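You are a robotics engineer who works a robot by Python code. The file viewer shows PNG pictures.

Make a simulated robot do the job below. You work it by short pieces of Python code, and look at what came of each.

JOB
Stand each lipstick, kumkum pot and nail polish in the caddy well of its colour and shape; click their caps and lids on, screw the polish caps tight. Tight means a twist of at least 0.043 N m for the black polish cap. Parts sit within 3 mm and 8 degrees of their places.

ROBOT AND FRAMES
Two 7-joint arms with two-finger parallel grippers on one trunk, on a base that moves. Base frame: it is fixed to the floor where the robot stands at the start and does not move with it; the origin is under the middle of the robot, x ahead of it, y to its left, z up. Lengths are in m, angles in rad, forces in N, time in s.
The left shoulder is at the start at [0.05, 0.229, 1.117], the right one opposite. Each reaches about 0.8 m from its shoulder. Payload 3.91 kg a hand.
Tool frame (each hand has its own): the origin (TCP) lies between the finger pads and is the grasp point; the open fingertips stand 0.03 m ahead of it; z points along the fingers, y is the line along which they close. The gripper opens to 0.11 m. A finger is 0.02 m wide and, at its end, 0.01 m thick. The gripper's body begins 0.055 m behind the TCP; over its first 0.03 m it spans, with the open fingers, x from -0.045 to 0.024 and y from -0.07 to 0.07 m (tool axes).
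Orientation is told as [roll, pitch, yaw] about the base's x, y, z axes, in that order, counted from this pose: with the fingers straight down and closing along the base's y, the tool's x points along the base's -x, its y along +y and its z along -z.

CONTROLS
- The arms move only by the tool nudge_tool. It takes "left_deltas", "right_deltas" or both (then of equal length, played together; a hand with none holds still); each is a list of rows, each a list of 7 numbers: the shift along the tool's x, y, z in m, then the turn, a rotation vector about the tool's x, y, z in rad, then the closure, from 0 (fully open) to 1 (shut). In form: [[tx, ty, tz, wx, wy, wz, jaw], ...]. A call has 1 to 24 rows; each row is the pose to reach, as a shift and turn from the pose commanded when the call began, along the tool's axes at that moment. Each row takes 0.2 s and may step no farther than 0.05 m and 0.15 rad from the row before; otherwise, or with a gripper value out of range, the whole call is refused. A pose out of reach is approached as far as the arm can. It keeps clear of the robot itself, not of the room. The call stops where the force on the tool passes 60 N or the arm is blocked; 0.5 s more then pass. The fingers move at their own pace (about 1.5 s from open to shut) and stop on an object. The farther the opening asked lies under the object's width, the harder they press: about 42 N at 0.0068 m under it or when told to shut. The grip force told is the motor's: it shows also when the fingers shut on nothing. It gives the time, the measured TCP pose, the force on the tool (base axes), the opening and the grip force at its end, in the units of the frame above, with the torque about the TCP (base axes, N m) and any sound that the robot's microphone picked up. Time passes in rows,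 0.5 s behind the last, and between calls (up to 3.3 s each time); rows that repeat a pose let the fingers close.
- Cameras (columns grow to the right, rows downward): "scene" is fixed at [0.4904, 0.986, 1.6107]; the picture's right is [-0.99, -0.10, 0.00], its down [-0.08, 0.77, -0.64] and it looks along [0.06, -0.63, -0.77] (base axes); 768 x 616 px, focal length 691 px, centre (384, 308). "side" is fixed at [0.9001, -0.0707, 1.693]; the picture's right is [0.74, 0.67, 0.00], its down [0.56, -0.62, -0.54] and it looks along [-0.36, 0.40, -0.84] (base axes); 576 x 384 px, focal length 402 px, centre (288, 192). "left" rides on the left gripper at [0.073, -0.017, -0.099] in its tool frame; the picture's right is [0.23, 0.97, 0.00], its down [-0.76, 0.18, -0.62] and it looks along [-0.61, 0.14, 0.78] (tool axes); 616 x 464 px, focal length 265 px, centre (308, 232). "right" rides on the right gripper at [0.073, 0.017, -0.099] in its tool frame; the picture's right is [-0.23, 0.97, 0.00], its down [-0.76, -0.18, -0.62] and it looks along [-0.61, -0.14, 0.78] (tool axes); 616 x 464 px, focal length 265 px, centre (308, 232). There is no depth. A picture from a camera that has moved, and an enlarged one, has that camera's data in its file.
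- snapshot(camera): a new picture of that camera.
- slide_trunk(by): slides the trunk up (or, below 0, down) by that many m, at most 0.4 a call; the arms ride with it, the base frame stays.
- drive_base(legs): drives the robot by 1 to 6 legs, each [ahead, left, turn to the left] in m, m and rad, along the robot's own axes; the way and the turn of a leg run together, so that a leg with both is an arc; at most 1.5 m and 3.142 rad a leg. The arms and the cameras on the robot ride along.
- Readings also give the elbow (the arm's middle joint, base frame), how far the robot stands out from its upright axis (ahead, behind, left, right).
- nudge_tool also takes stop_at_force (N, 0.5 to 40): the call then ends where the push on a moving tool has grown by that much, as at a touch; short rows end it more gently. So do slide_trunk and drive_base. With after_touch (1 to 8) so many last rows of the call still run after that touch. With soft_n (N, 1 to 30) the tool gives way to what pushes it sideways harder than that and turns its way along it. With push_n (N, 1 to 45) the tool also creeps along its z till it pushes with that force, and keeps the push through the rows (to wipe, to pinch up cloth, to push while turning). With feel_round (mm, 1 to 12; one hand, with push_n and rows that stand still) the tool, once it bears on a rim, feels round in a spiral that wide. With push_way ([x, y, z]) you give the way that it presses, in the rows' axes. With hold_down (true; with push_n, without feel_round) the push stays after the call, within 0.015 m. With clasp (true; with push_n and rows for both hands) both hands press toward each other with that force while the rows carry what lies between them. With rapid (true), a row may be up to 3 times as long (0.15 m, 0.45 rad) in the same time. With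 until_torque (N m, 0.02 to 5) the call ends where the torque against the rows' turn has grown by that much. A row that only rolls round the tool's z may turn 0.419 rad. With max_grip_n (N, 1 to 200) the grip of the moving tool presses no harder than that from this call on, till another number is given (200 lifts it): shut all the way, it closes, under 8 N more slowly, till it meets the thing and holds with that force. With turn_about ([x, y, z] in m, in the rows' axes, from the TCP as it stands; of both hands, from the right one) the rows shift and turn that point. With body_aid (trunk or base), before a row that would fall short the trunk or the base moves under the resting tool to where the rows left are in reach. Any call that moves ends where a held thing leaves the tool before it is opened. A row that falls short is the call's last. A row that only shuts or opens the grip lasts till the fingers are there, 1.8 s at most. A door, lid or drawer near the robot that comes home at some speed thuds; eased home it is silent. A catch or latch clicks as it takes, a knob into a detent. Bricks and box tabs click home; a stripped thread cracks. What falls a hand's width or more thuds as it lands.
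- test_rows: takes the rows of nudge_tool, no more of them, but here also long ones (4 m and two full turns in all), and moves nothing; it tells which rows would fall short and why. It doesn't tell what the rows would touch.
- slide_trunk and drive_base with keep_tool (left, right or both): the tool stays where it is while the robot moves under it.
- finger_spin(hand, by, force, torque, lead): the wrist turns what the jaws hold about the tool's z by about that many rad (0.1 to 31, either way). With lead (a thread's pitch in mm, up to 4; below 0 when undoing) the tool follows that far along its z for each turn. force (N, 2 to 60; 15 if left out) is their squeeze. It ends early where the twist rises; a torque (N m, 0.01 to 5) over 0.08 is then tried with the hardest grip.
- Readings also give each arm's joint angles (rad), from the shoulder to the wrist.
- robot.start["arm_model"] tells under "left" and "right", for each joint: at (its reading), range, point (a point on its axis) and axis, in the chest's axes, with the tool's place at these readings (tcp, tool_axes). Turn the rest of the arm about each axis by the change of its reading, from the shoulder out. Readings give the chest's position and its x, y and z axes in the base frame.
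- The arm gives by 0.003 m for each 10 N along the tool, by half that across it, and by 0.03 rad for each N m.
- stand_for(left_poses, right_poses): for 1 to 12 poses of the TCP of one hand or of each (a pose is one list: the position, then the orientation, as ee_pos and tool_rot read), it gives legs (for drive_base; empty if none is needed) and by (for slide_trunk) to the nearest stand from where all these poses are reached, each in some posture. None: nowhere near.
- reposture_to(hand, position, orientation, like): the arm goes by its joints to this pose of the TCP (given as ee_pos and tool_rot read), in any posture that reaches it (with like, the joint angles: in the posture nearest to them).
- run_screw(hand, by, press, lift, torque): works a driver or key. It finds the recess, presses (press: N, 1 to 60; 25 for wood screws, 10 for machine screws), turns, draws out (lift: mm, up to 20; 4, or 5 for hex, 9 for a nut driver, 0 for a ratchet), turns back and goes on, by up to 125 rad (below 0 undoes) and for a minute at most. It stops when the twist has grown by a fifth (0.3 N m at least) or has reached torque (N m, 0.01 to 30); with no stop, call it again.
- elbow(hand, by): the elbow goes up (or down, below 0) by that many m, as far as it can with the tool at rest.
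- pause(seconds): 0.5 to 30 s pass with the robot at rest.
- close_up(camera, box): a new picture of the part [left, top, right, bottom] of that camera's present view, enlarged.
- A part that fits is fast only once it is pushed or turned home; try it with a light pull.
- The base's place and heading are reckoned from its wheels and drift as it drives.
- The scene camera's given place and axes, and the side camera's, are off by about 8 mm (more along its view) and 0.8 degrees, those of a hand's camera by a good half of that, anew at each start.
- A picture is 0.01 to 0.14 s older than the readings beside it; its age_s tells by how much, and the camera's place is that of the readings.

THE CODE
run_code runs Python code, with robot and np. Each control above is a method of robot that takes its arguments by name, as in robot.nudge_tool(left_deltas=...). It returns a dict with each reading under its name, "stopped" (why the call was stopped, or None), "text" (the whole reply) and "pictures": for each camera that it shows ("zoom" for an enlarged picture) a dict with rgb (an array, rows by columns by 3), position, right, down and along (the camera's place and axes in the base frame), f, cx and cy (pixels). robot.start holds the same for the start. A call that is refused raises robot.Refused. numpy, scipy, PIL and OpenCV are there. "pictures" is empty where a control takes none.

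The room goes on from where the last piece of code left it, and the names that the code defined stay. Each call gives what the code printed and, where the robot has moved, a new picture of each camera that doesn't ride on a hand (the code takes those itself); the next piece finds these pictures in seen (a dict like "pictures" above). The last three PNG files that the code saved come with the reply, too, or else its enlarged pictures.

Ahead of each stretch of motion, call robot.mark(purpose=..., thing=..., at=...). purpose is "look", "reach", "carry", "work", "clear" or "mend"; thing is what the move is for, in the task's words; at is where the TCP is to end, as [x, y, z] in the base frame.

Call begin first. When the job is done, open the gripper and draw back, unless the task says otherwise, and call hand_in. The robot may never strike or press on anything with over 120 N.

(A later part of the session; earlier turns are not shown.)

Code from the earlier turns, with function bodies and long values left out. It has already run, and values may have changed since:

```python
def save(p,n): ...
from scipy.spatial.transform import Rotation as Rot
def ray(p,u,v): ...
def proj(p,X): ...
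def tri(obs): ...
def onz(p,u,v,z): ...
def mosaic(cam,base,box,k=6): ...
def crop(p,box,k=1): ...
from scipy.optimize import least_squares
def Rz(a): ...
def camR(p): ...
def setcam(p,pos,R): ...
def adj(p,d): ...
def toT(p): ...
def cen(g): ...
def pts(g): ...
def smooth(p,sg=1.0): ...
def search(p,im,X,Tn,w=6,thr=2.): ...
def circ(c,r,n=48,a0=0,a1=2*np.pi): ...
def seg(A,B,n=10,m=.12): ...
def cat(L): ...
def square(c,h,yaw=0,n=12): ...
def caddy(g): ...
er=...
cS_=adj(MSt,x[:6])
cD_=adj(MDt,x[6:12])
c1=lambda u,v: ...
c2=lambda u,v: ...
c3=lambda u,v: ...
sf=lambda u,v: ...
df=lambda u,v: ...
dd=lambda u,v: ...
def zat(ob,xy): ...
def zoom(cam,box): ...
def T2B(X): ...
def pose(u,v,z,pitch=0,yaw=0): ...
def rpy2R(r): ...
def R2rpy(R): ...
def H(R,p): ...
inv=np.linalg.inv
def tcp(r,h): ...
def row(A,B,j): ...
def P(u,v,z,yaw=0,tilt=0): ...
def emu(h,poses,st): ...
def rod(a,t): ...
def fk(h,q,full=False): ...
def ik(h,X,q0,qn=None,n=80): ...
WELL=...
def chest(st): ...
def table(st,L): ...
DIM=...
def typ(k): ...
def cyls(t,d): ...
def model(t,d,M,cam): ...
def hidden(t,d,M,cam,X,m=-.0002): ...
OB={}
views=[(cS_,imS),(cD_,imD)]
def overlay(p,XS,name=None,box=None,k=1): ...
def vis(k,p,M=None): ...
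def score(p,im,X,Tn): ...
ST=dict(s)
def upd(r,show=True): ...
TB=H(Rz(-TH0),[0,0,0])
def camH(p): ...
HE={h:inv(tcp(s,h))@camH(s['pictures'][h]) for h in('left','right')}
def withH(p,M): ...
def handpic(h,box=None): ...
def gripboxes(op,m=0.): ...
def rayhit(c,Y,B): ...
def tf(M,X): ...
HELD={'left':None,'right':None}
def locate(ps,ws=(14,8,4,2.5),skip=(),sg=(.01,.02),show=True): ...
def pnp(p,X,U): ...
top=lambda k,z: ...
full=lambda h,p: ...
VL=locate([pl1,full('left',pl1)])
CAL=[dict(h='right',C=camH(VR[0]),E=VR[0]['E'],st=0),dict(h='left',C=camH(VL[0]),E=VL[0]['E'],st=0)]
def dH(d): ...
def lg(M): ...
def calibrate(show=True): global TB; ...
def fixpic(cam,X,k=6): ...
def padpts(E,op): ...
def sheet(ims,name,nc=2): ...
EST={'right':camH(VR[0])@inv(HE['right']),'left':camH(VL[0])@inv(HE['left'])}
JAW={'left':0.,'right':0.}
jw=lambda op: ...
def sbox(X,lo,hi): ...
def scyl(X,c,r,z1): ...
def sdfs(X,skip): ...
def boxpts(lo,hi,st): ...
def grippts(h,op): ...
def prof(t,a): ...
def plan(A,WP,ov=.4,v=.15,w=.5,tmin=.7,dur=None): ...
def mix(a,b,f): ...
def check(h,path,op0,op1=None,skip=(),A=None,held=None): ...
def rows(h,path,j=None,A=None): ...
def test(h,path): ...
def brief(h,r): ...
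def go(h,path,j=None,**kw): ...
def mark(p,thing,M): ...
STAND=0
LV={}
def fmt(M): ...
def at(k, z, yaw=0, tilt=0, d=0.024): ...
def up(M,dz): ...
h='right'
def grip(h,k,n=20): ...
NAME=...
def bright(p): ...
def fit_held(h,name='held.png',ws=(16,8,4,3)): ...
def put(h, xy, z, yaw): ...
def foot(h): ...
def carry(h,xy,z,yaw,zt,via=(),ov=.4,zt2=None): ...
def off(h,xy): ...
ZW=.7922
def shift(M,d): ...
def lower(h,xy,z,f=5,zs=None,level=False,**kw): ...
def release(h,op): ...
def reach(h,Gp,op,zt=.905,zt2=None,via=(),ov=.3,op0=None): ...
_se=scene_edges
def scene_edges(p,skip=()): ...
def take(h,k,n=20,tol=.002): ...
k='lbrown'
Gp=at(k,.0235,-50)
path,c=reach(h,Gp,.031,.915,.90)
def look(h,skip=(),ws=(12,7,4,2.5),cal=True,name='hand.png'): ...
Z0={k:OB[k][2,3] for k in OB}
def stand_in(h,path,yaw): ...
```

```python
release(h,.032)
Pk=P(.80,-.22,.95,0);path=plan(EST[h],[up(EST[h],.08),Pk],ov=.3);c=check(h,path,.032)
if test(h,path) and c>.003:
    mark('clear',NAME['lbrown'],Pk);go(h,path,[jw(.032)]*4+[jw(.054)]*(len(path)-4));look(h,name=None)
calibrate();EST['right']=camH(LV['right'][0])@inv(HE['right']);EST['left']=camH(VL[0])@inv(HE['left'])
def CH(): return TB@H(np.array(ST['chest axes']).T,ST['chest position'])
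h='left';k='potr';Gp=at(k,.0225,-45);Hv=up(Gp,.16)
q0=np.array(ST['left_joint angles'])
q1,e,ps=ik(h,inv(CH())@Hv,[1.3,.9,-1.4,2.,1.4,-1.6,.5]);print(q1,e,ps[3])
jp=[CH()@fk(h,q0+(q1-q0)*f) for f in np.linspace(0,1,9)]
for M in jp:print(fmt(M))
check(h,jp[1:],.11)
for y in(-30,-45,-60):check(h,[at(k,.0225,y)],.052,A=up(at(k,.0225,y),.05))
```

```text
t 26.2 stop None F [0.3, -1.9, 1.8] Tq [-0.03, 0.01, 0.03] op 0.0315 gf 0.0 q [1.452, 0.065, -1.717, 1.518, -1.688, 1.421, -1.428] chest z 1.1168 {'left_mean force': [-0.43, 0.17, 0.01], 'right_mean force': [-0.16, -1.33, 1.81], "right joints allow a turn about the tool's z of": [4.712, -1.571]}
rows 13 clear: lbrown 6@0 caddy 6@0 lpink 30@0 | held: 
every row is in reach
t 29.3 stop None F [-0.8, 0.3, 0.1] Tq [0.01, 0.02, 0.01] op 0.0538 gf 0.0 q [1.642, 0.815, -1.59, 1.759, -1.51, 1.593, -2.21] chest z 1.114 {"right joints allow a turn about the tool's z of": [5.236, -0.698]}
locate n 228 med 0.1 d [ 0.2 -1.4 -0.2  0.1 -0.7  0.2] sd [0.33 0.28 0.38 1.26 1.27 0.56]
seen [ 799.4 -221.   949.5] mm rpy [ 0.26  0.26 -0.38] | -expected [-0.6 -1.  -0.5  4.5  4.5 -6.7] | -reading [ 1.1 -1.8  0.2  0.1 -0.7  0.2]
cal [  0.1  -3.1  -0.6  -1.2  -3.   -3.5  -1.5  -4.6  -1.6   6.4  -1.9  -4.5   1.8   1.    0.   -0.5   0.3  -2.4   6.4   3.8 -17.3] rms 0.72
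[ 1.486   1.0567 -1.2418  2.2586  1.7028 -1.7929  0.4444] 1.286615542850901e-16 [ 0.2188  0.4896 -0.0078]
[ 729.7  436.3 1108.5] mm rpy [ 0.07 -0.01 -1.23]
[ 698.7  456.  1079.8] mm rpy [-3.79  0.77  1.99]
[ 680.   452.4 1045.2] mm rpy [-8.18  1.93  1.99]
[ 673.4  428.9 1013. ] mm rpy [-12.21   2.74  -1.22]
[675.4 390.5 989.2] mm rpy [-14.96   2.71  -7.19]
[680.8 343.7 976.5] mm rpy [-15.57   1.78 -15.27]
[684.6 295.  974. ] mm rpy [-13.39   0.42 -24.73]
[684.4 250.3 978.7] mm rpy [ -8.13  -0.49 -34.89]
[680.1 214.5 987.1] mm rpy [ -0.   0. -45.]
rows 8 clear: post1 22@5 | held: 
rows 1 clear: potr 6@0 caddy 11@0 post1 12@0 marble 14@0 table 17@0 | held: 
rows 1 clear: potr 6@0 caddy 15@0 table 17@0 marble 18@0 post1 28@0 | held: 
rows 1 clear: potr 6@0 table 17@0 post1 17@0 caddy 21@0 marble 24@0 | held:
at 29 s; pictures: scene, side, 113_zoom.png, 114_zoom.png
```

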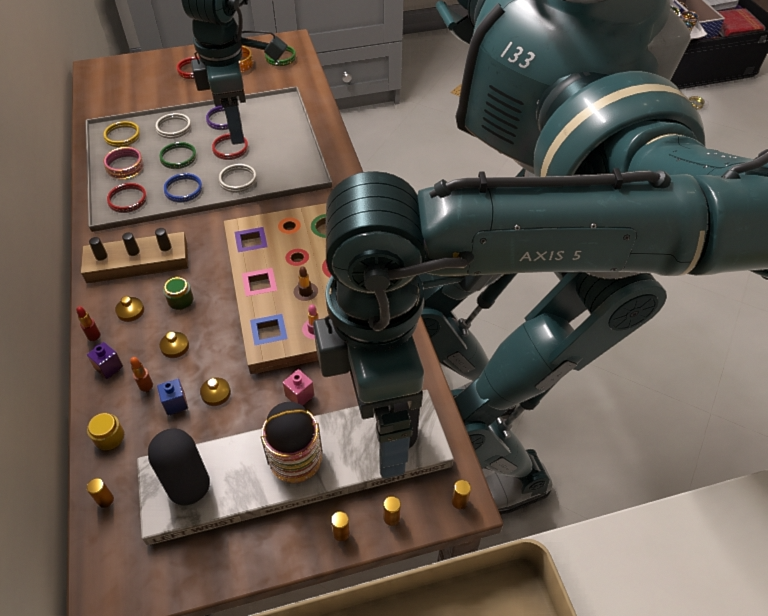

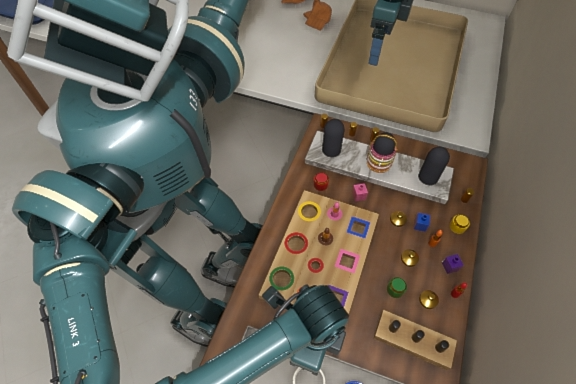

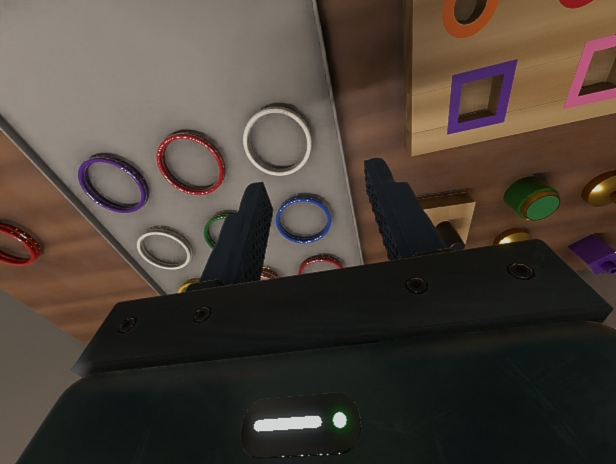

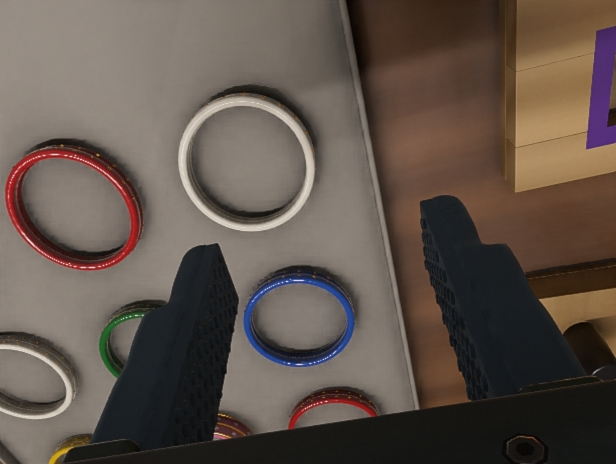

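```python
Hv=up(Gp,.195)
q1,e,ps=ik(h,inv(CH())@Hv,[1.5,.9,-1.4,2.,1.6,-1.6,.5]);print(q1,e,ps[3])
jp=[CH()@fk(h,q0+(q1-q0)*f) for f in np.linspace(0,1,9)];print(check(h,jp[1:],.11))
mark('reach',NAME[k],Gp)
B=inv(TB)@Hv
r=upd(robot.reposture_to(hand=h,position=[float(v) for v in B[:3,3]],orientation=[float(v) for v in R2rpy(B[:3,:3])],like=[float(v) for v in q1]),False);brief(h,r)
EST[h]=Hv.copy();look(h)
path=plan(EST[h],[Gp],dur=[2.2]);c=check(h,path,.11,.053);test(h,path)
```

```text
[ 1.6512  1.0487 -1.2996  2.2243  1.8158 -1.8131  0.4457] 1.3068724115970776e-16 [0.2203 0.4881 0.0192]
rows 8 clear:  | held: 
0.04497765310080723
t 33.1 stop None F [-0.7, 0.5, -0.6] Tq [-0.01, -0.02, 0.03] op 0.1099 gf 0.1 q [1.618, 1.049, -1.269, 2.227, 1.805, -1.824, 0.447] chest z 1.1161 {}
locate n 1514 med 0.13 d [ 0.6  2.3 -0.2 -0.9  2.7  2. ] sd [0.2  0.18 0.17 0.5  0.62 0.26]
seen [ 680.8  216.2 1021.8] mm rpy [ -0.16   0.05 -44.99] | -expected [ 0.7  1.7 -0.3 -1.4  2.7  0.1] | -reading [ 0.1  3.  -0.3 -0.9  2.7  2. ]
rows 11 clear: potr 6@9 caddy 15@10 table 17@10 marble 17@9 post1 28@9 | held: 
every row is in reach
at 33 s; pictures: scene, side, hand.png
```

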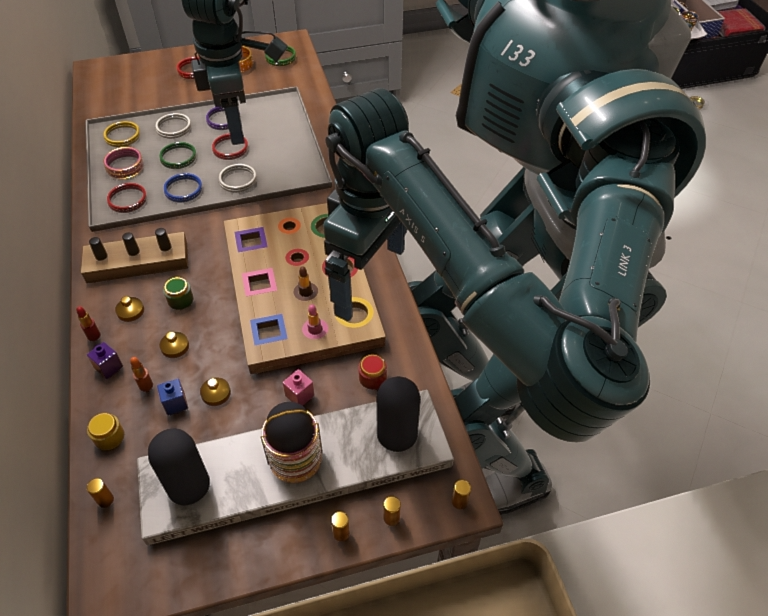

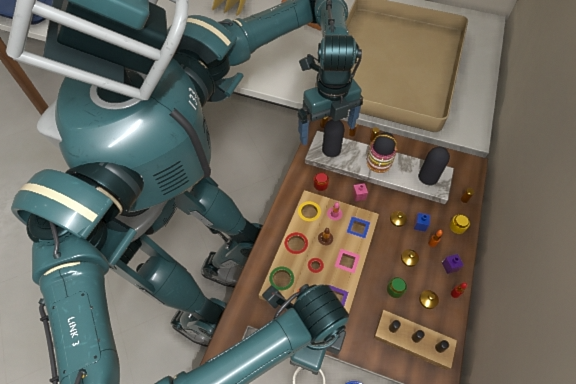

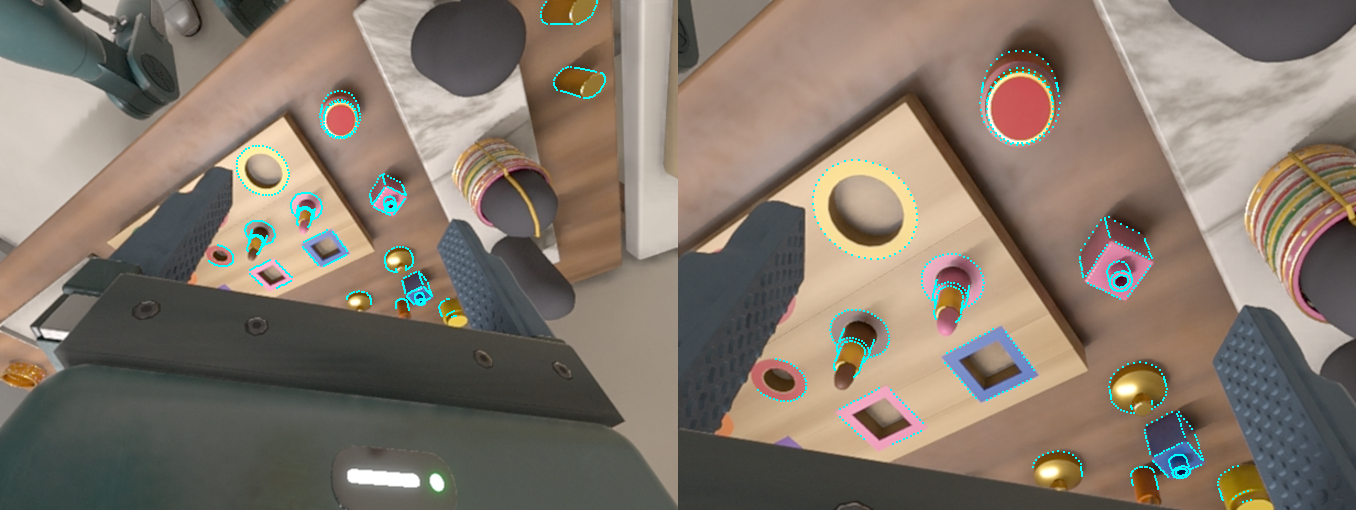

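```python
go(h,path,jw(.053));take(h,k)
```

```text
t 35.7 stop None F [-0.1, 0.6, -0.3] Tq [-0.01, -0.03, -0.01] op 0.0532 gf 0.0 q [1.215, 1.065, -1.545, 2.222, 1.258, -1.449, 0.407] chest z 1.1161 {"left joints allow a turn about the tool's z of": [3.491, -2.618]}
locate n 147 med 0.16 d [-0.7 -0.5  2.1 15.8 -0.1 -0.2] sd [0.3  0.46 0.32 2.77 1.89 1.9 ]
seen [679.2 215.5 829.1] mm rpy [  0.74   0.62 -45.12] | -expected [-0.9  0.9  2.  16.8 -1.5 -2.1] | -reading [-0.4  1.1  1.  15.8 -0.1 -0.2]
axis at pad [-1.56 -0.3  24.  ] foot [-1.8 -0.6 48.4] mm rpy [  0.96   0.09 -45.12]
t 37.1 stop None F [0.8, 0.3, -0.2] Tq [0.0, 0.01, 0.0] op 0.039 gf 20.3 q [1.213, 1.065, -1.545, 2.22, 1.258, -1.447, 0.407] chest z 1.1161 {'left_mean force': [-0.19, -0.1, 0.03], 'right_mean force': [0.12, -0.09, -0.17], "left joints allow a turn about the tool's z of": [3.491, -2.618]}
held potr [-0.04  0.63 -0.   -0.23  2.38 -0.23] n 66 foot [-1.81  0.64 48.44]
at 37 s; pictures: scene, side, hand.png, held.png
```

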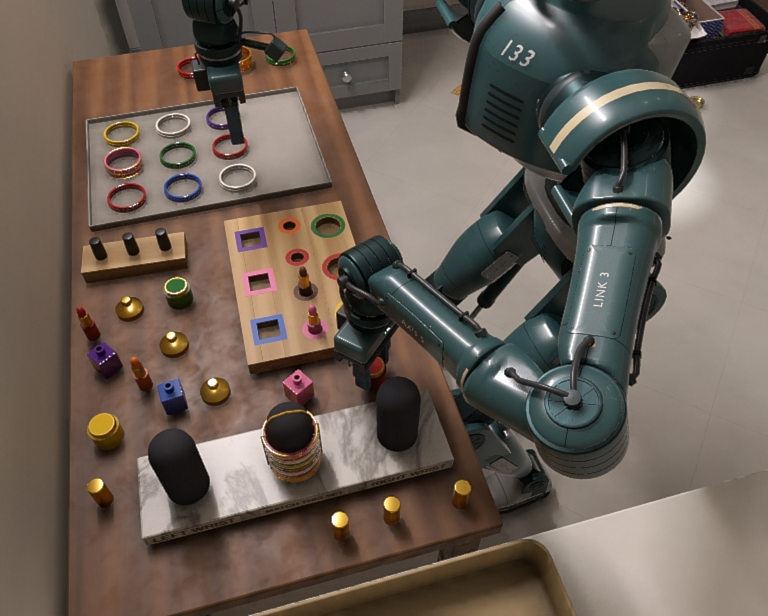

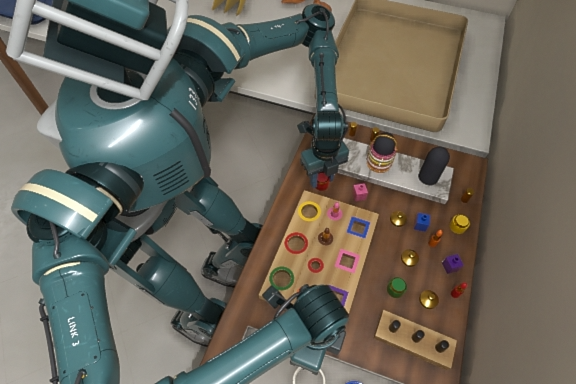

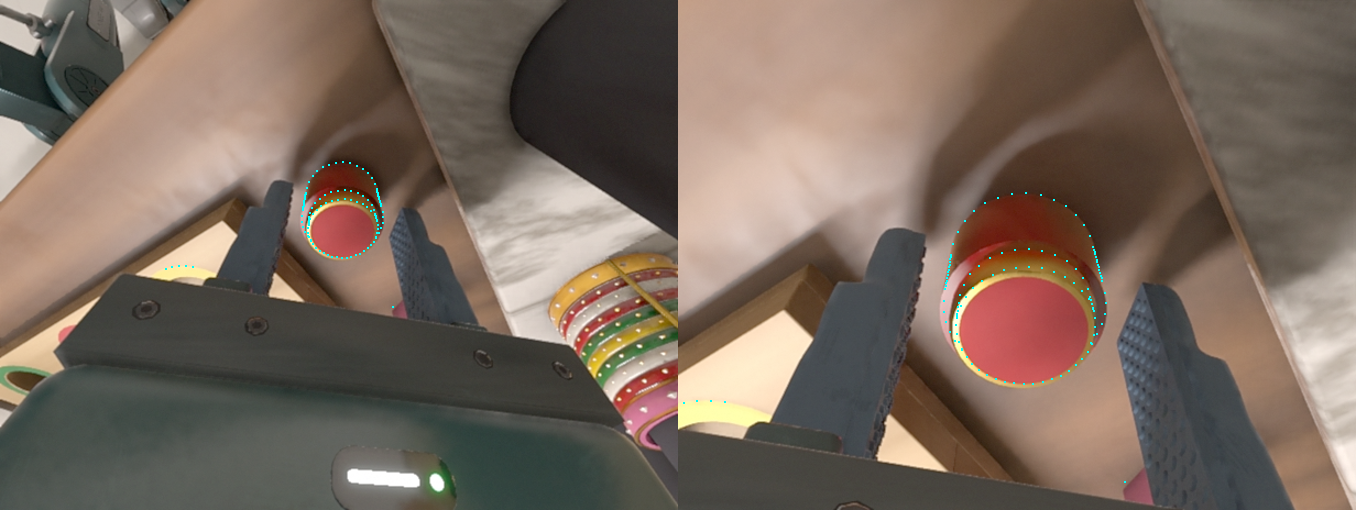

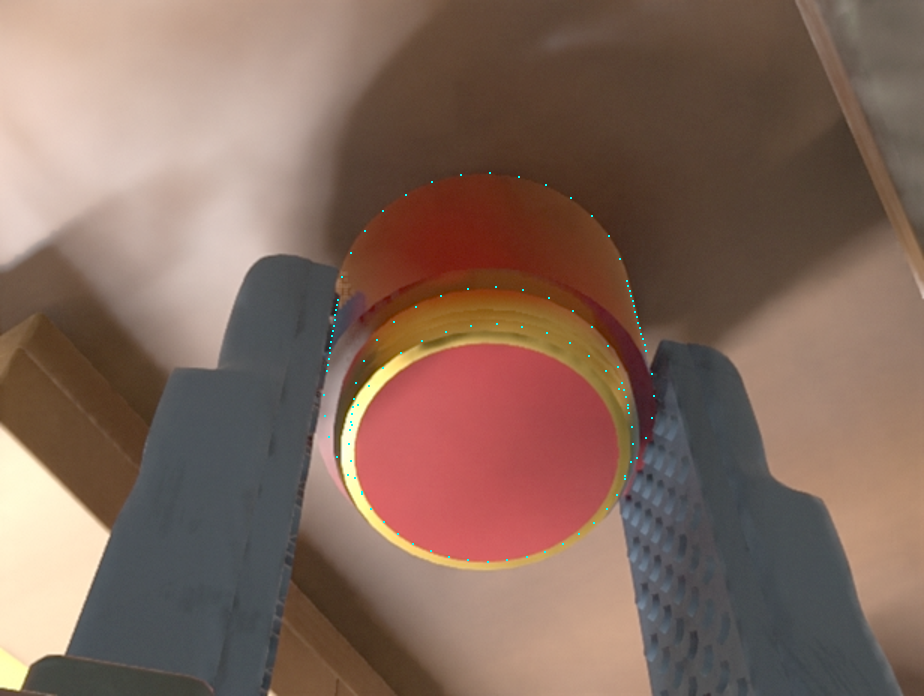

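```python
_model=model;_cyls=cyls
DIM['pot']=np.array([.020,.026,.0175,.034,.0163,.015,.0345])
def cyls(t,d):
    if t=='pot':return [(d[0],d[0],0,d[1]),(d[2],d[2],d[1],d[3]-.003),(d[2],d[4],d[3]-.003,d[3])]
    return _cyls(t,d)
def sil(c,r0,r1,z0,z1,n):
    az=np.arctan2(c[1],c[0]);rc=r0+(r1-r0)*(c[2]-z0)/(z1-z0);da=np.arccos(np.clip(rc/np.hypot(c[0],c[1]),-1,1));L=[]
    for sg in(-1,1):
        e=np.array([np.cos(az+sg*da),np.sin(az+sg*da),0]);L.append(seg(e*r0+[0,0,z0],e*r1+[0,0,z1],n))
    return L,az,da
def model(t,d,M,cam):
    if t!='pot':return _model(t,d,M,cam)
    c=M[:3,:3].T@(np.array(cam)-M[:3,3]);L,az,da=sil(c,d[0],d[0],0,d[1],10)
    L+=[circ([0,0,d[6]],d[5],48),circ([0,0,d[1]],d[0],40),circ([0,0,.0005],d[0],14,az-da,az+da),circ([0,0,d[1]],d[2],14,az-1.2,az+1.2),circ([0,0,d[3]],d[4],12,az+2.2,az+2*np.pi-2.2)]
    X,Tn=cat(L);return tf(M,X),Tn@M[:3,:3].T
def refit(t,ks,views,z=None,ws=(5,3,2,2)):
    nd=len(DIM[t])
    def unpack(x): return x[:nd],[H(OB[k][:3,:3],[x[nd+2*i],x[nd+1+2*i],OB[k][2,3] if z is None else z]) for i,k in enumerate(ks)]
    x=np.r_[DIM[t],np.concatenate([OB[k][:2,3] for k in ks])];x0=x.copy()
    for w in ws:
        d,Ms=unpack(x);E=[]
        for M in Ms:
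            for p,im in views:
                X,Tn=model(t,d,M,p['position']);e=search(p,im,X,Tn,w,1.5);E.append((e[0],e[1],e[2]&~hidden(t,d,M,p['position'],X)))
        def res(x):
            d,Ms=unpack(x);it=iter(E)
            return np.concatenate([er(p,model(t,d,M,p['position'])[0],next(it)) for M in Ms for p,im in views]+[(x-x0)/.005])
        o=least_squares(res,x,x_scale=.001,loss='cauchy',f_scale=.7);x=o.x
    DIM[t],Ms=unpack(x);print(t,DIM[t]*1000,np.median(abs(o.fun)))
    for k,M in zip(ks,Ms):OB[k]=M;Z0[k]=M[2,3];print('  ',k,M[:3,3]*1000)
refit('pot',['potg','potr','poty'],views,.7802)
# redo the last hand view with the better model
HELD[h]=None;CAL.pop()
rd=TB@LV[h][0]['E'];V=locate([withH(p,H(rd[:3,:3],Gp[:3,3])@HE[h]) for p in LV[h]],(7,4,2.5),sg=(.002,.002))
EST[h]=camH(V[0])@inv(HE[h]);print(fmt(EST[h]));M=inv(EST[h])@OB[k];print(fmt(M));M[1,3]=0;HELD[h]=(k,M);fit_held(h)
def around(p,X,r,k,XS):
    u,v=proj(p,X);return overlay(p,XS,None,[u-r,v-r,u+r,v+r],k)
sheet([around(p,top(kk,.02),r,400/r/2,[vis(kk,p)]) for p,r in((cS_,130),(cD_,80)) for kk in('potg','potr','poty')],'o1.png',3)
```

```text
pot [20.063  27.0822 17.4706 38.4083 13.2989 15.     34.5   ] 0.14030802765928288
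   potg [935.4833  -1.7637 780.2   ]
   potr [680.0767 214.5048 780.2   ]
   poty [1046.0249  217.1901  780.2   ]
locate n 133 med 0.1 d [-0.1  1.8  0.5 -0.3  1.  -3.5] sd [0.39 0.42 0.43 1.82 2.57 2.89]
[679.7 216.1 827.6] mm rpy [  0.05   0.01 -45.31]
[-1.4 -0.9 47.4] mm rpy [  0.04   0.02 -45.31]
held potr [ 0.04  0.44  0.01 -0.64  2.49 -0.15] n 51 foot [-1.26  0.46 47.4 ]
at 37 s; pictures: held.png, o1.png
```

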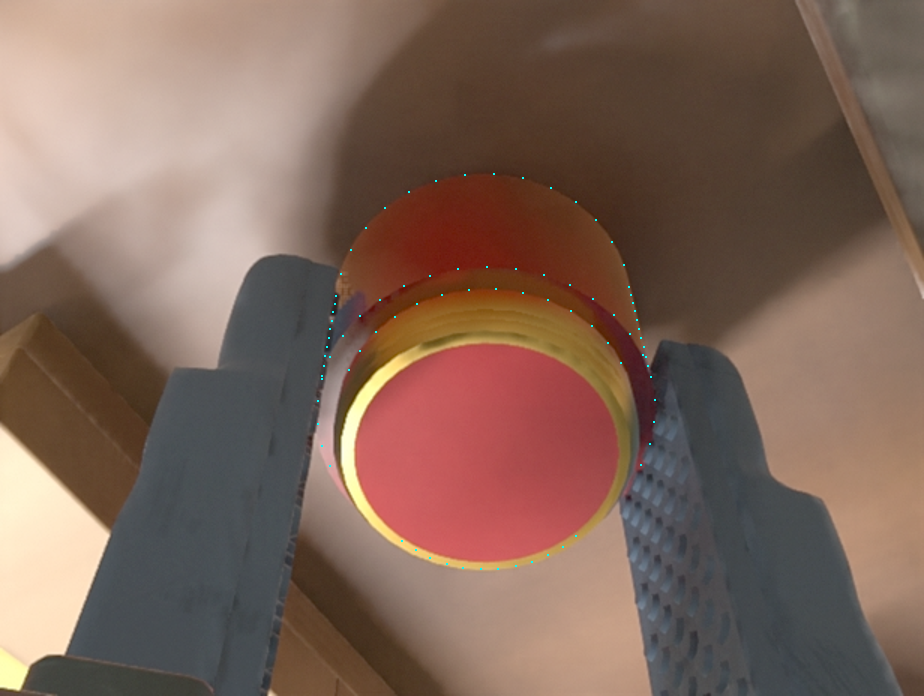

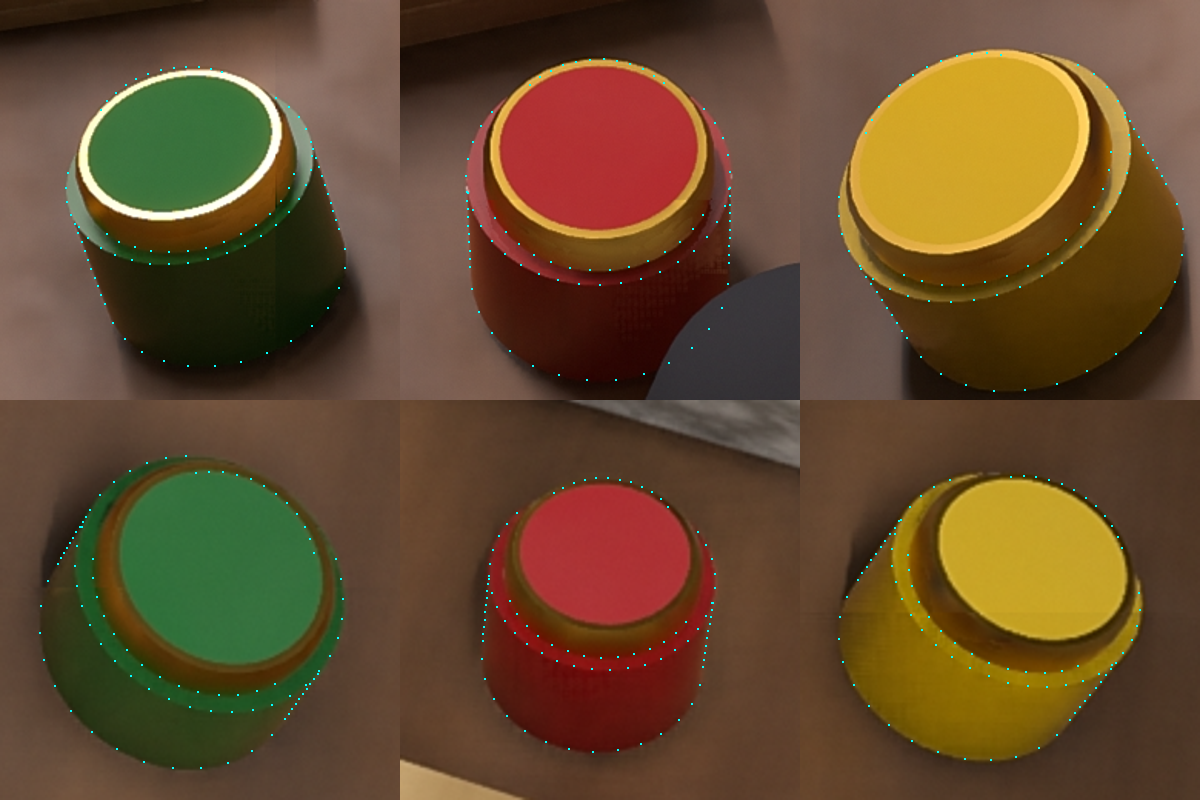

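```python
DIM['pot']=np.array([.020,.027,.0175,.034,.0163,.015])
def model(t,d,M,cam):
    if t!='pot':return _model(t,d,M,cam)
    c=M[:3,:3].T@(np.array(cam)-M[:3,3]);L,az,da=sil(c,d[0],d[0],0,d[1],10)
    L+=[circ([0,0,d[3]+.0005],d[5],48),circ([0,0,d[1]],d[0],40),circ([0,0,.0005],d[0],14,az-da,az+da),circ([0,0,d[1]],d[2],14,az-1.2,az+1.2)]
    X,Tn=cat(L);return tf(M,X),Tn@M[:3,:3].T
refit('pot',['potg','potr','poty'],views,.7802,ws=(3,2,2))
HELD[h]=None
V=locate([withH(p,H(rd[:3,:3],Gp[:3,3])@HE[h]) for p in LV[h]],(7,4,2.5),sg=(.002,.002))
EST[h]=camH(V[0])@inv(HE[h]);print(fmt(EST[h]));M=inv(EST[h])@OB[k];print(fmt(M));M[1,3]=.0004;HELD[h]=(k,M);fit_held(h,ws=(6,4,3))
path=carry(h,WELL[k],.812,-45,.830,ov=.3)
```

```text
pot [20.0607 27.0636 17.4633 33.8649 16.3    15.0131] 0.1382981126205971
   potg [935.4791  -1.7875 780.2   ]
   potr [680.0723 214.499  780.2   ]
   poty [1046.0248  217.1802  780.2   ]
locate n 229 med 0.1 d [-0.3  1.7 -0.1 -1.8 -0.   0.1] sd [0.23 0.35 0.22 2.12 1.66 1.61]
[679.8 216.  827.1] mm rpy [  0.03  -0.09 -45.1 ]
[-1.2 -0.9 46.9] mm rpy [ -0.05   0.08 -45.1 ]
held potr [ 0.13 -0.1  -0.18 -1.    2.09  0.12] n 96 foot [-1.    0.33 46.68]
rows 13 clear: table 19@0 marble 21@0 caddy 21@0 lbrown 24@8 lpink 25@6 post1 27@0 | held: table 3@0 caddy 6@12
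at 37 s; pictures: held.png
```

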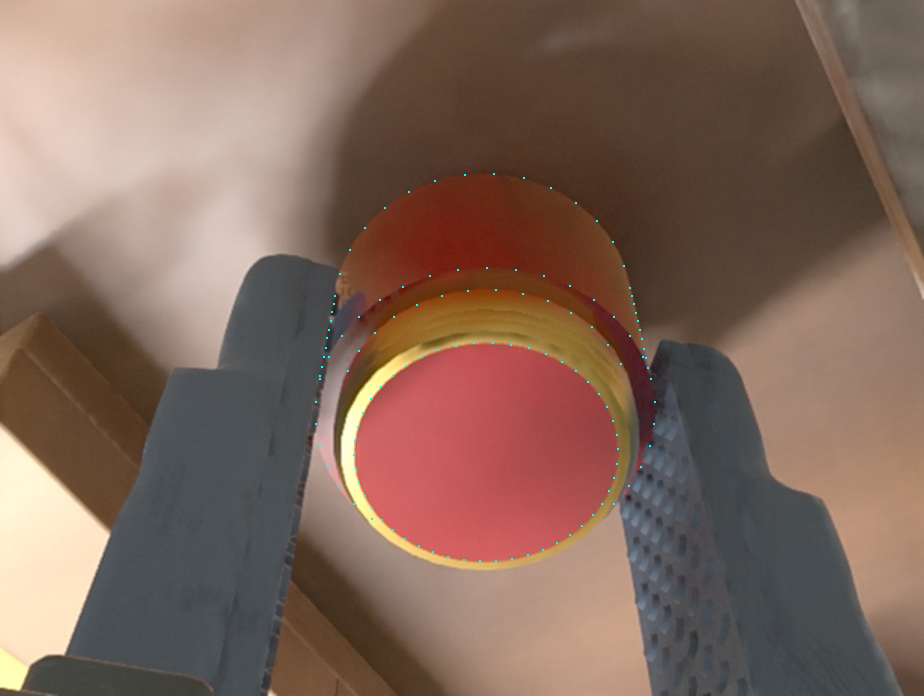

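```python
def stand_in(h,path,yaw):
    k=HELD[h][0];z=Z0[k]+.0118
    assert test(h,path)
    mark('carry',NAME[k],put(h,WELL[k],z,yaw));r=go(h,path);assert not r['stopped']
    look(h,name=None,cal=False);fit_held(h,ws=(8,4,3));look(h,name='over.png');off(h,WELL[k])
    assert np.linalg.norm(foot(h)[:2,3]-WELL[k][:2])<.0035 and np.abs(foot(h)[:2,2]).max()<.03
    lower(h,WELL[k],z,level=typ(k)=='b');look(h);off(h,WELL[k])
stand_in(h,path,-45)
```

```text
every row is in reach
t 40.0 stop None F [-0.1, 0.6, -1.4] Tq [0.02, -0.02, -0.03] op 0.0389 gf 20.6 q [1.292, 0.372, -1.525, 1.981, 1.309, -1.621, 0.829] chest z 1.1174 {"left joints allow a turn about the tool's z of": [3.84, -2.269]}
locate n 541 med 0.13 d [ 0.1 -0.3 -0.4 -2.1  0.8  1.5] sd [0.08 0.08 0.07 0.4  0.54 0.21]
seen [682.8  13.9 858.2] mm rpy [ -0.02  -0.07 -45.02] | -expected [ 1.2 -2.2 -0.5  1.9  1.6 -0.3] | -reading [-1.1  1.3 -0.3 -2.1  0.8  1.5]
held potr [ 0.04 -0.04 -0.11 -0.16 -0.39  0.04] n 98 foot [-0.98  0.29 46.57]
locate n 532 med 0.13 d [-0.5  0.7 -0.2 -2.   0.9  1.6] sd [0.08 0.08 0.07 0.39 0.54 0.21]
seen [682.8  13.9 858.2] mm rpy [ -0.02  -0.06 -45.02] | -expected [-0.  -0.   0.   0.1  0.1  0. ] | -reading [-1.1  1.3 -0.3 -2.   0.9  1.6]
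foot off mm [ 1.12 -2.12] z 0.8117 lean deg [ 0.07 -0.1 ] yaw 0.07
t 41.8 stop None F [0.6, 0.5, -0.6] Tq [-0.03, 0.01, -0.05] op 0.0389 gf 20.6 q [1.258, 0.379, -1.553, 1.972, 1.264, -1.592, 0.822] chest z 1.1174 {"left joints allow a turn about the tool's z of": [3.84, -2.269]}
locate n 408 med 0.13 d [-0.2 -0.3  0.1 -0.9  1.2  1.3] sd [0.07 0.08 0.08 0.48 0.58 0.25]
seen [681.5  15.7 838.3] mm rpy [  0.01  -0.01 -45.03] | -expected [-0.2 -0.3 -0.2  1.1  0.3 -0.2] | -reading [-0.3 -0.4  0.3 -0.9  1.2  1.3]
foot off mm [-0.21 -0.21] z 0.7918 lean deg [ 0.09 -0.17] yaw 0.06
at 42 s; pictures: scene, side, held.png, over.png, hand.png
```

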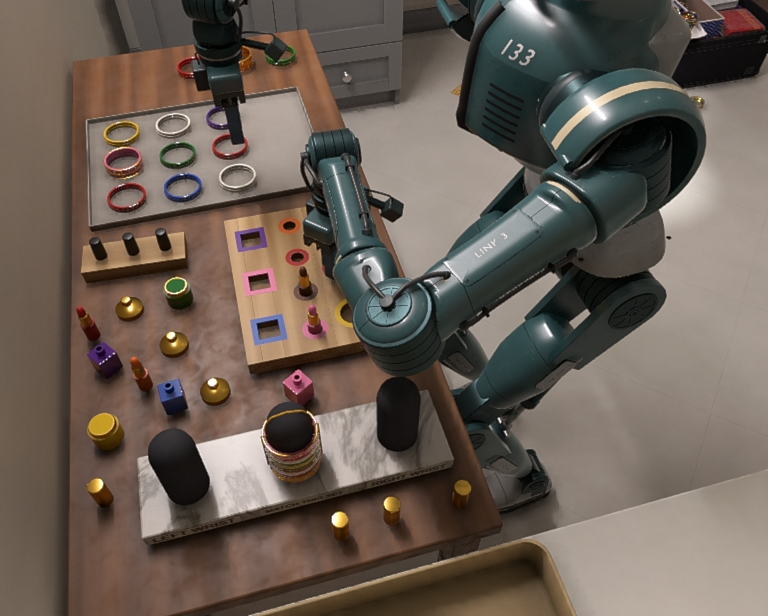

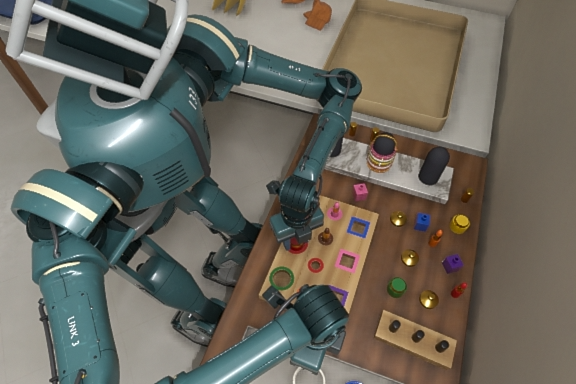

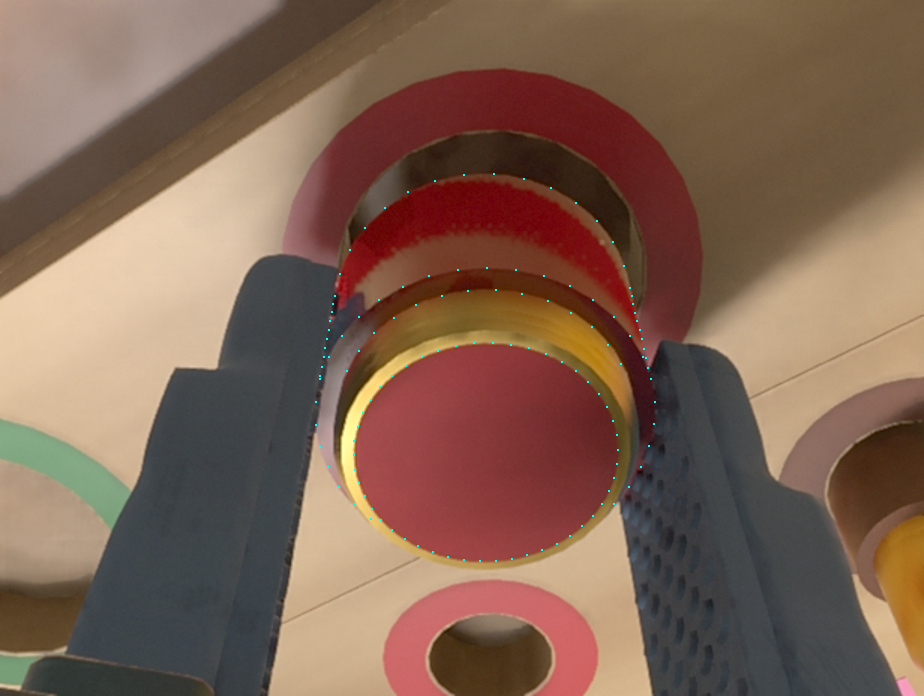

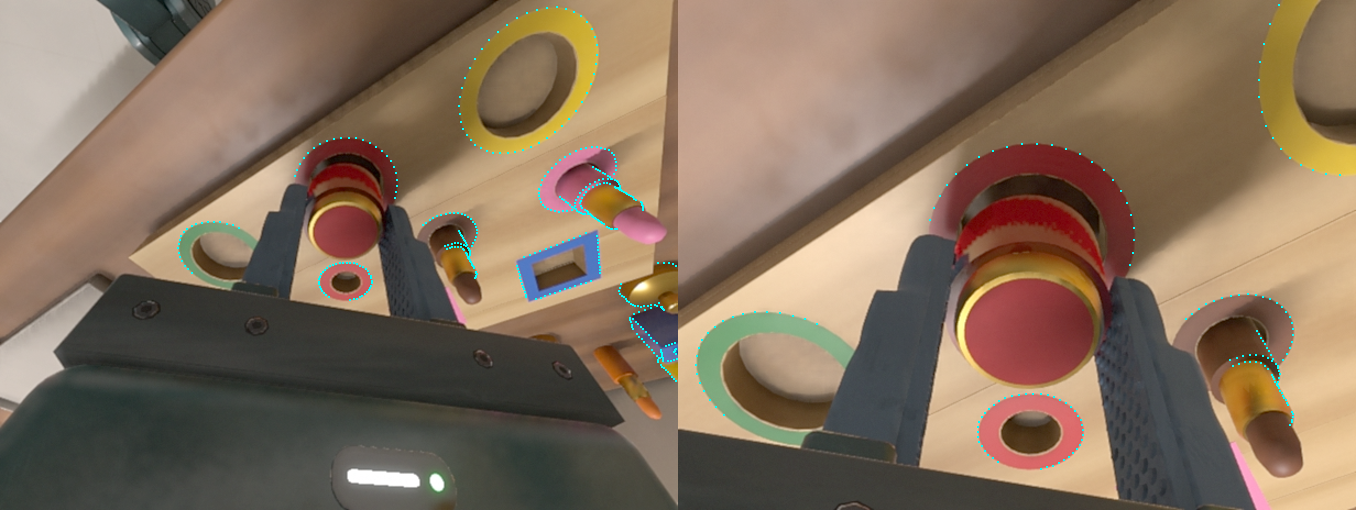

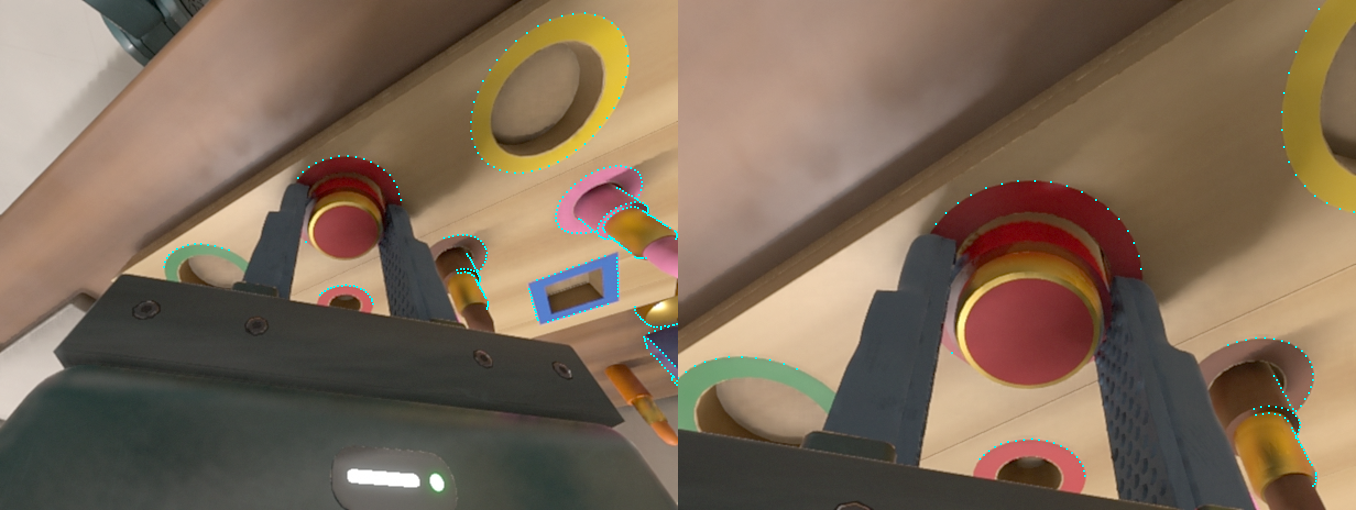

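```python
release(h,.052)
print('handle top',tri([c2(500,1345),dd(803,212)]))
k='bpink'
for y in(31.2,-58.8):
    Gp=at(k,.026,y);path,c=reach(h,Gp,.044,.925,.925)
```

```text
t 42.4 stop None F [0.1, 1.0, -0.5] Tq [-0.02, -0.02, 0.0] op 0.0515 gf 0.1 q [1.258, 0.379, -1.553, 1.974, 1.264, -1.593, 0.824] chest z 1.1174 {'left_mean force': [-0.29, -0.07, 0.35], 'right_mean force': [0.02, 0.01, 0.06], "left joints allow a turn about the tool's z of": [3.84, -2.269]}
handle top (array([0.8009, 0.3233, 0.9174]), [0.0001, 0.0001])
rows 20 clear: caddy 5@0 potr 5@0 bpink 7@18 post2 14@19 marble 15@19 lbrown 19@0 | held: 
rows 16 clear: caddy 5@0 potr 5@0 bpink 7@14 post1 17@15 lbrown 19@0 post2 20@15 | held:
at 42 s; pictures: scene, side
```

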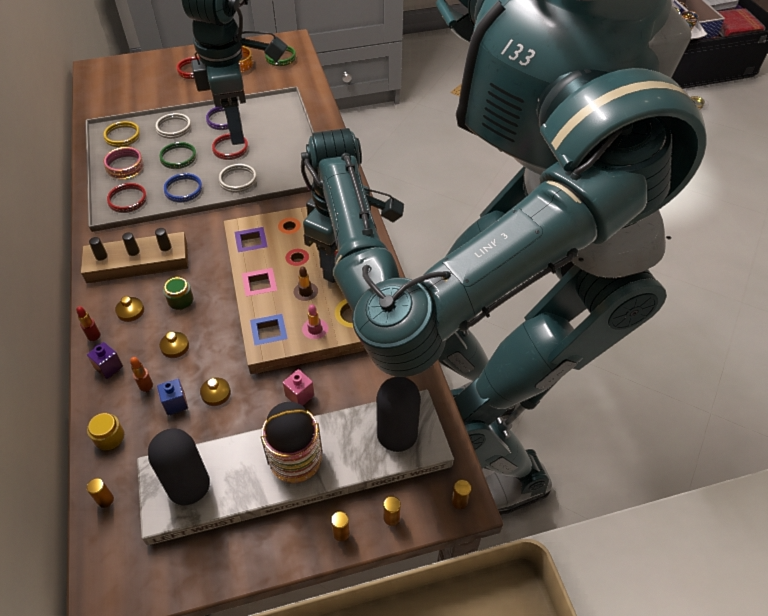

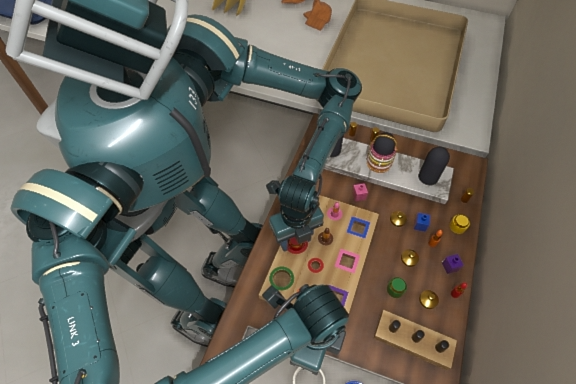

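```python
def fetch(h,k,Gp,path,c,op,n=20,nhold=3):
    assert test(h,path) and c>.003
    j0=JAW[h];js=jw(op) if op>ST[h+'_opening'] and nhold<0 else [j0]*abs(nhold)+[jw(op)]*(len(path)-abs(nhold))
    mark('reach',NAME[k],Gp);r=go(h,path,js);assert not r['stopped'];take(h,k,n,.0025)
fetch(h,k,Gp,path,c,.044)
path=carry(h,WELL[k],.812,-90,.835,ov=.3)
```

```text
every row is in reach
t 46.1 stop None F [-0.5, -0.5, 1.3] Tq [-0.03, 0.0, 0.03] op 0.0438 gf 0.1 q [1.248, 0.885, -1.471, 1.817, 1.332, -1.475, -0.07] chest z 1.1172 {"left joints allow a turn about the tool's z of": [2.967, -3.142]}
locate n 298 med 0.11 d [ 0.5  1.7 -0.7 -0.1  0.5  2.3] sd [0.18 0.12 0.14 0.99 1.17 0.55]
seen [786.9 219.3 828.9] mm rpy [  0.17   0.12 -58.61] | -expected [ 0.4  2.  -1.3  3.3 -1.5  3.3] | -reading [ 0.6  1.8 -0.2 -0.1  0.5  2.3]
axis at pad [-1.51 -1.47 24.  ] foot [-1.6 -1.5 48.7] mm rpy [  0.12   0.17 -89.86]
t 47.4 stop None F [0.7, -0.1, 0.2] Tq [0.03, -0.01, 0.0] op 0.0294 gf 20.7 q [1.246, 0.887, -1.47, 1.817, 1.333, -1.473, -0.072] chest z 1.1172 {'left_mean force': [0.04, 0.0, 0.09], 'right_mean force': [-0.1, 0.07, -0.11], "left joints allow a turn about the tool's z of": [2.967, -3.142]}
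held bpink [-0.07  0.01 -0.03  0.04  0.82 -5.1 ] n 107 foot [-1.6   0.02 48.67]
rows 14 clear: post1 17@0 post2 18@0 lpink 19@6 table 21@0 marble 24@0 caddy 25@13 | held: table 2@0 caddy 6@13 lpink 26@6 marble 27@0
at 47 s; pictures: scene, side, hand.png, held.png
```

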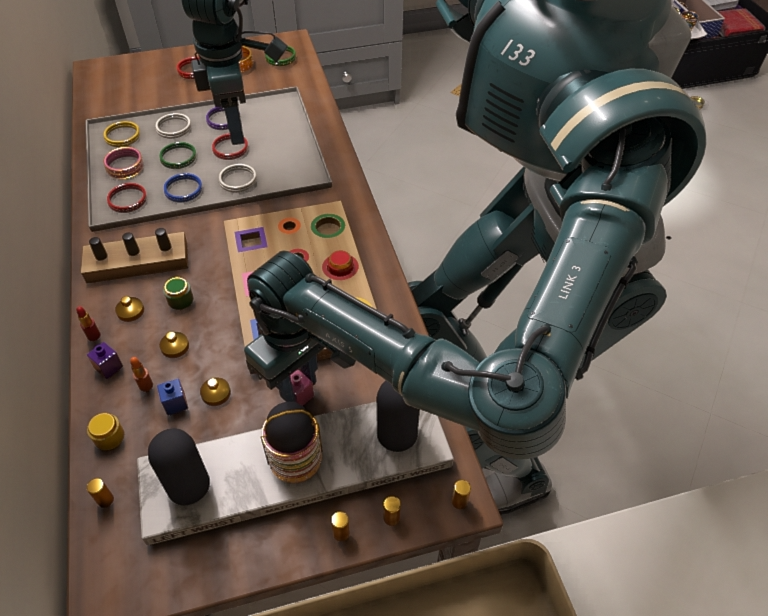

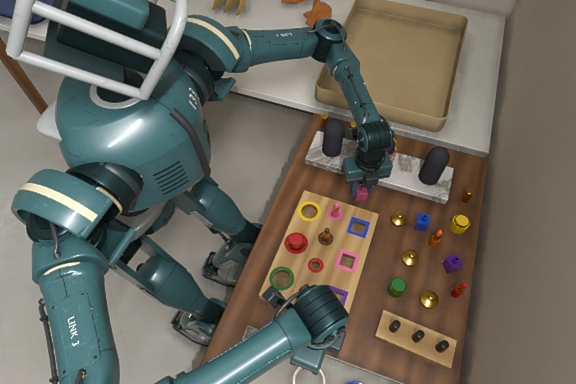

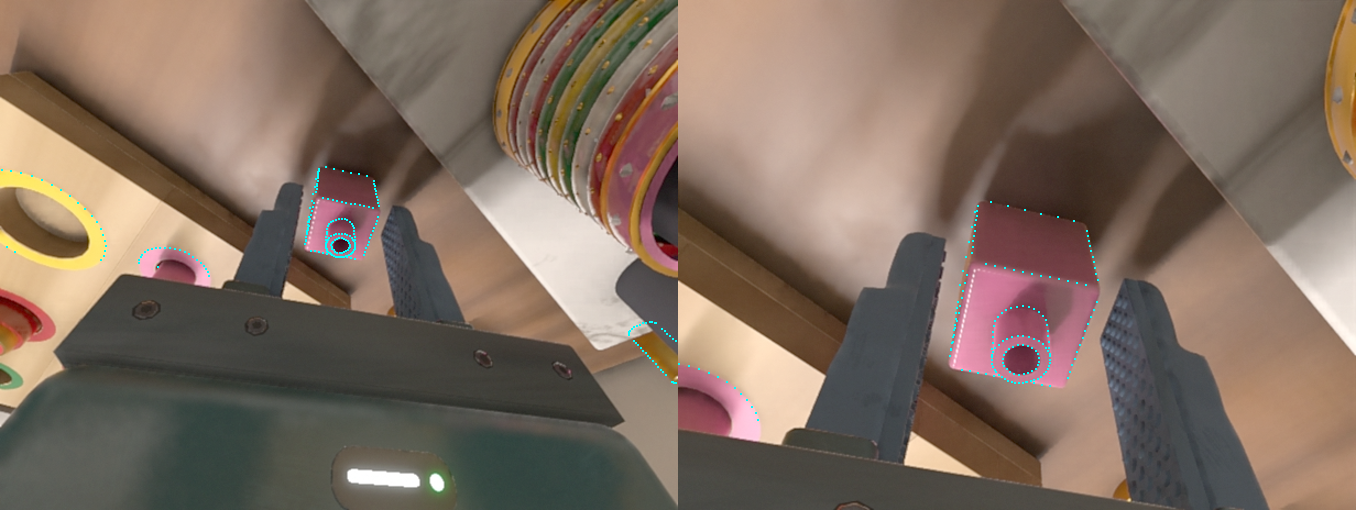

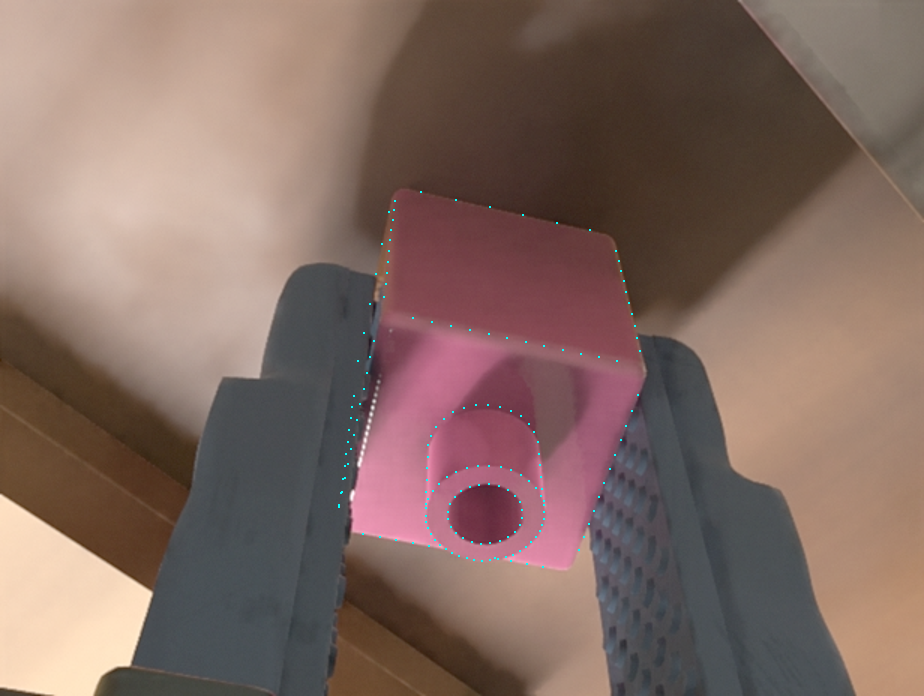

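```python
stand_in(h,path,-90)
```

```text
every row is in reach
t 50.6 stop None F [-1.0, -0.5, -1.5] Tq [0.0, 0.05, 0.01] op 0.0294 gf 20.4 q [1.349, 0.298, -1.477, 1.51, 1.354, -1.578, -0.351] chest z 1.1168 {"left joints allow a turn about the tool's z of": [2.618, -3.491]}
locate n 661 med 0.13 d [ 0.6  0.7  0.8 -1.3 -1.8  1.1] sd [0.09 0.1  0.09 0.7  0.47 0.24]
seen [810.7  16.9 862.9] mm rpy [  0.33  -0.3  -89.96] | -expected [-0.3 -0.1  2.3 -6.6 -2.8  3.2] | -reading [ 2.   1.3 -0.4 -1.3 -1.8  1.1]
held bpink [ 0.01 -0.06  0.    0.85  0.99 -3.59] n 95 foot [-1.57 -0.06 48.67]
locate n 650 med 0.13 d [ 0.7  0.7 -0.3 -1.3 -1.7  1.2] sd [0.09 0.1  0.09 0.71 0.48 0.25]
seen [810.7  16.9 862.9] mm rpy [  0.33  -0.3  -89.96] | -expected [ 0.  -0.  -0.   0.   0.1  0.1] | -reading [ 2.   1.3 -0.4 -1.3 -1.7  1.2]
foot off mm [-0.21 -0.36] z 0.8143 lean deg [-0.11  0.32] yaw 0.39
t 52.4 stop None F [0.1, 1.3, -0.2] Tq [0.01, 0.02, -0.01] op 0.0294 gf 20.1 q [1.33, 0.29, -1.518, 1.487, 1.335, -1.536, -0.363] chest z 1.1168 {"left joints allow a turn about the tool's z of": [2.618, -3.665]}
locate n 530 med 0.12 d [ 0.3  0.3  0.2 -3.2 -0.5 -1.1] sd [0.09 0.1  0.1  0.82 0.47 0.26]
seen [811.   16.4 841.6] mm rpy [  0.49   0.16 -90.43] | -expected [-0.  -0.7  1.   2.5 -4.6 -1.4] | -reading [ 0.6  0.5 -0.  -3.2 -0.5 -1.1]
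foot off mm [ 0.18 -0.53] z 0.7929 lean deg [-0.27 -0.14] yaw -0.08
at 52 s; pictures: scene, side, held.png, over.png, hand.png
```

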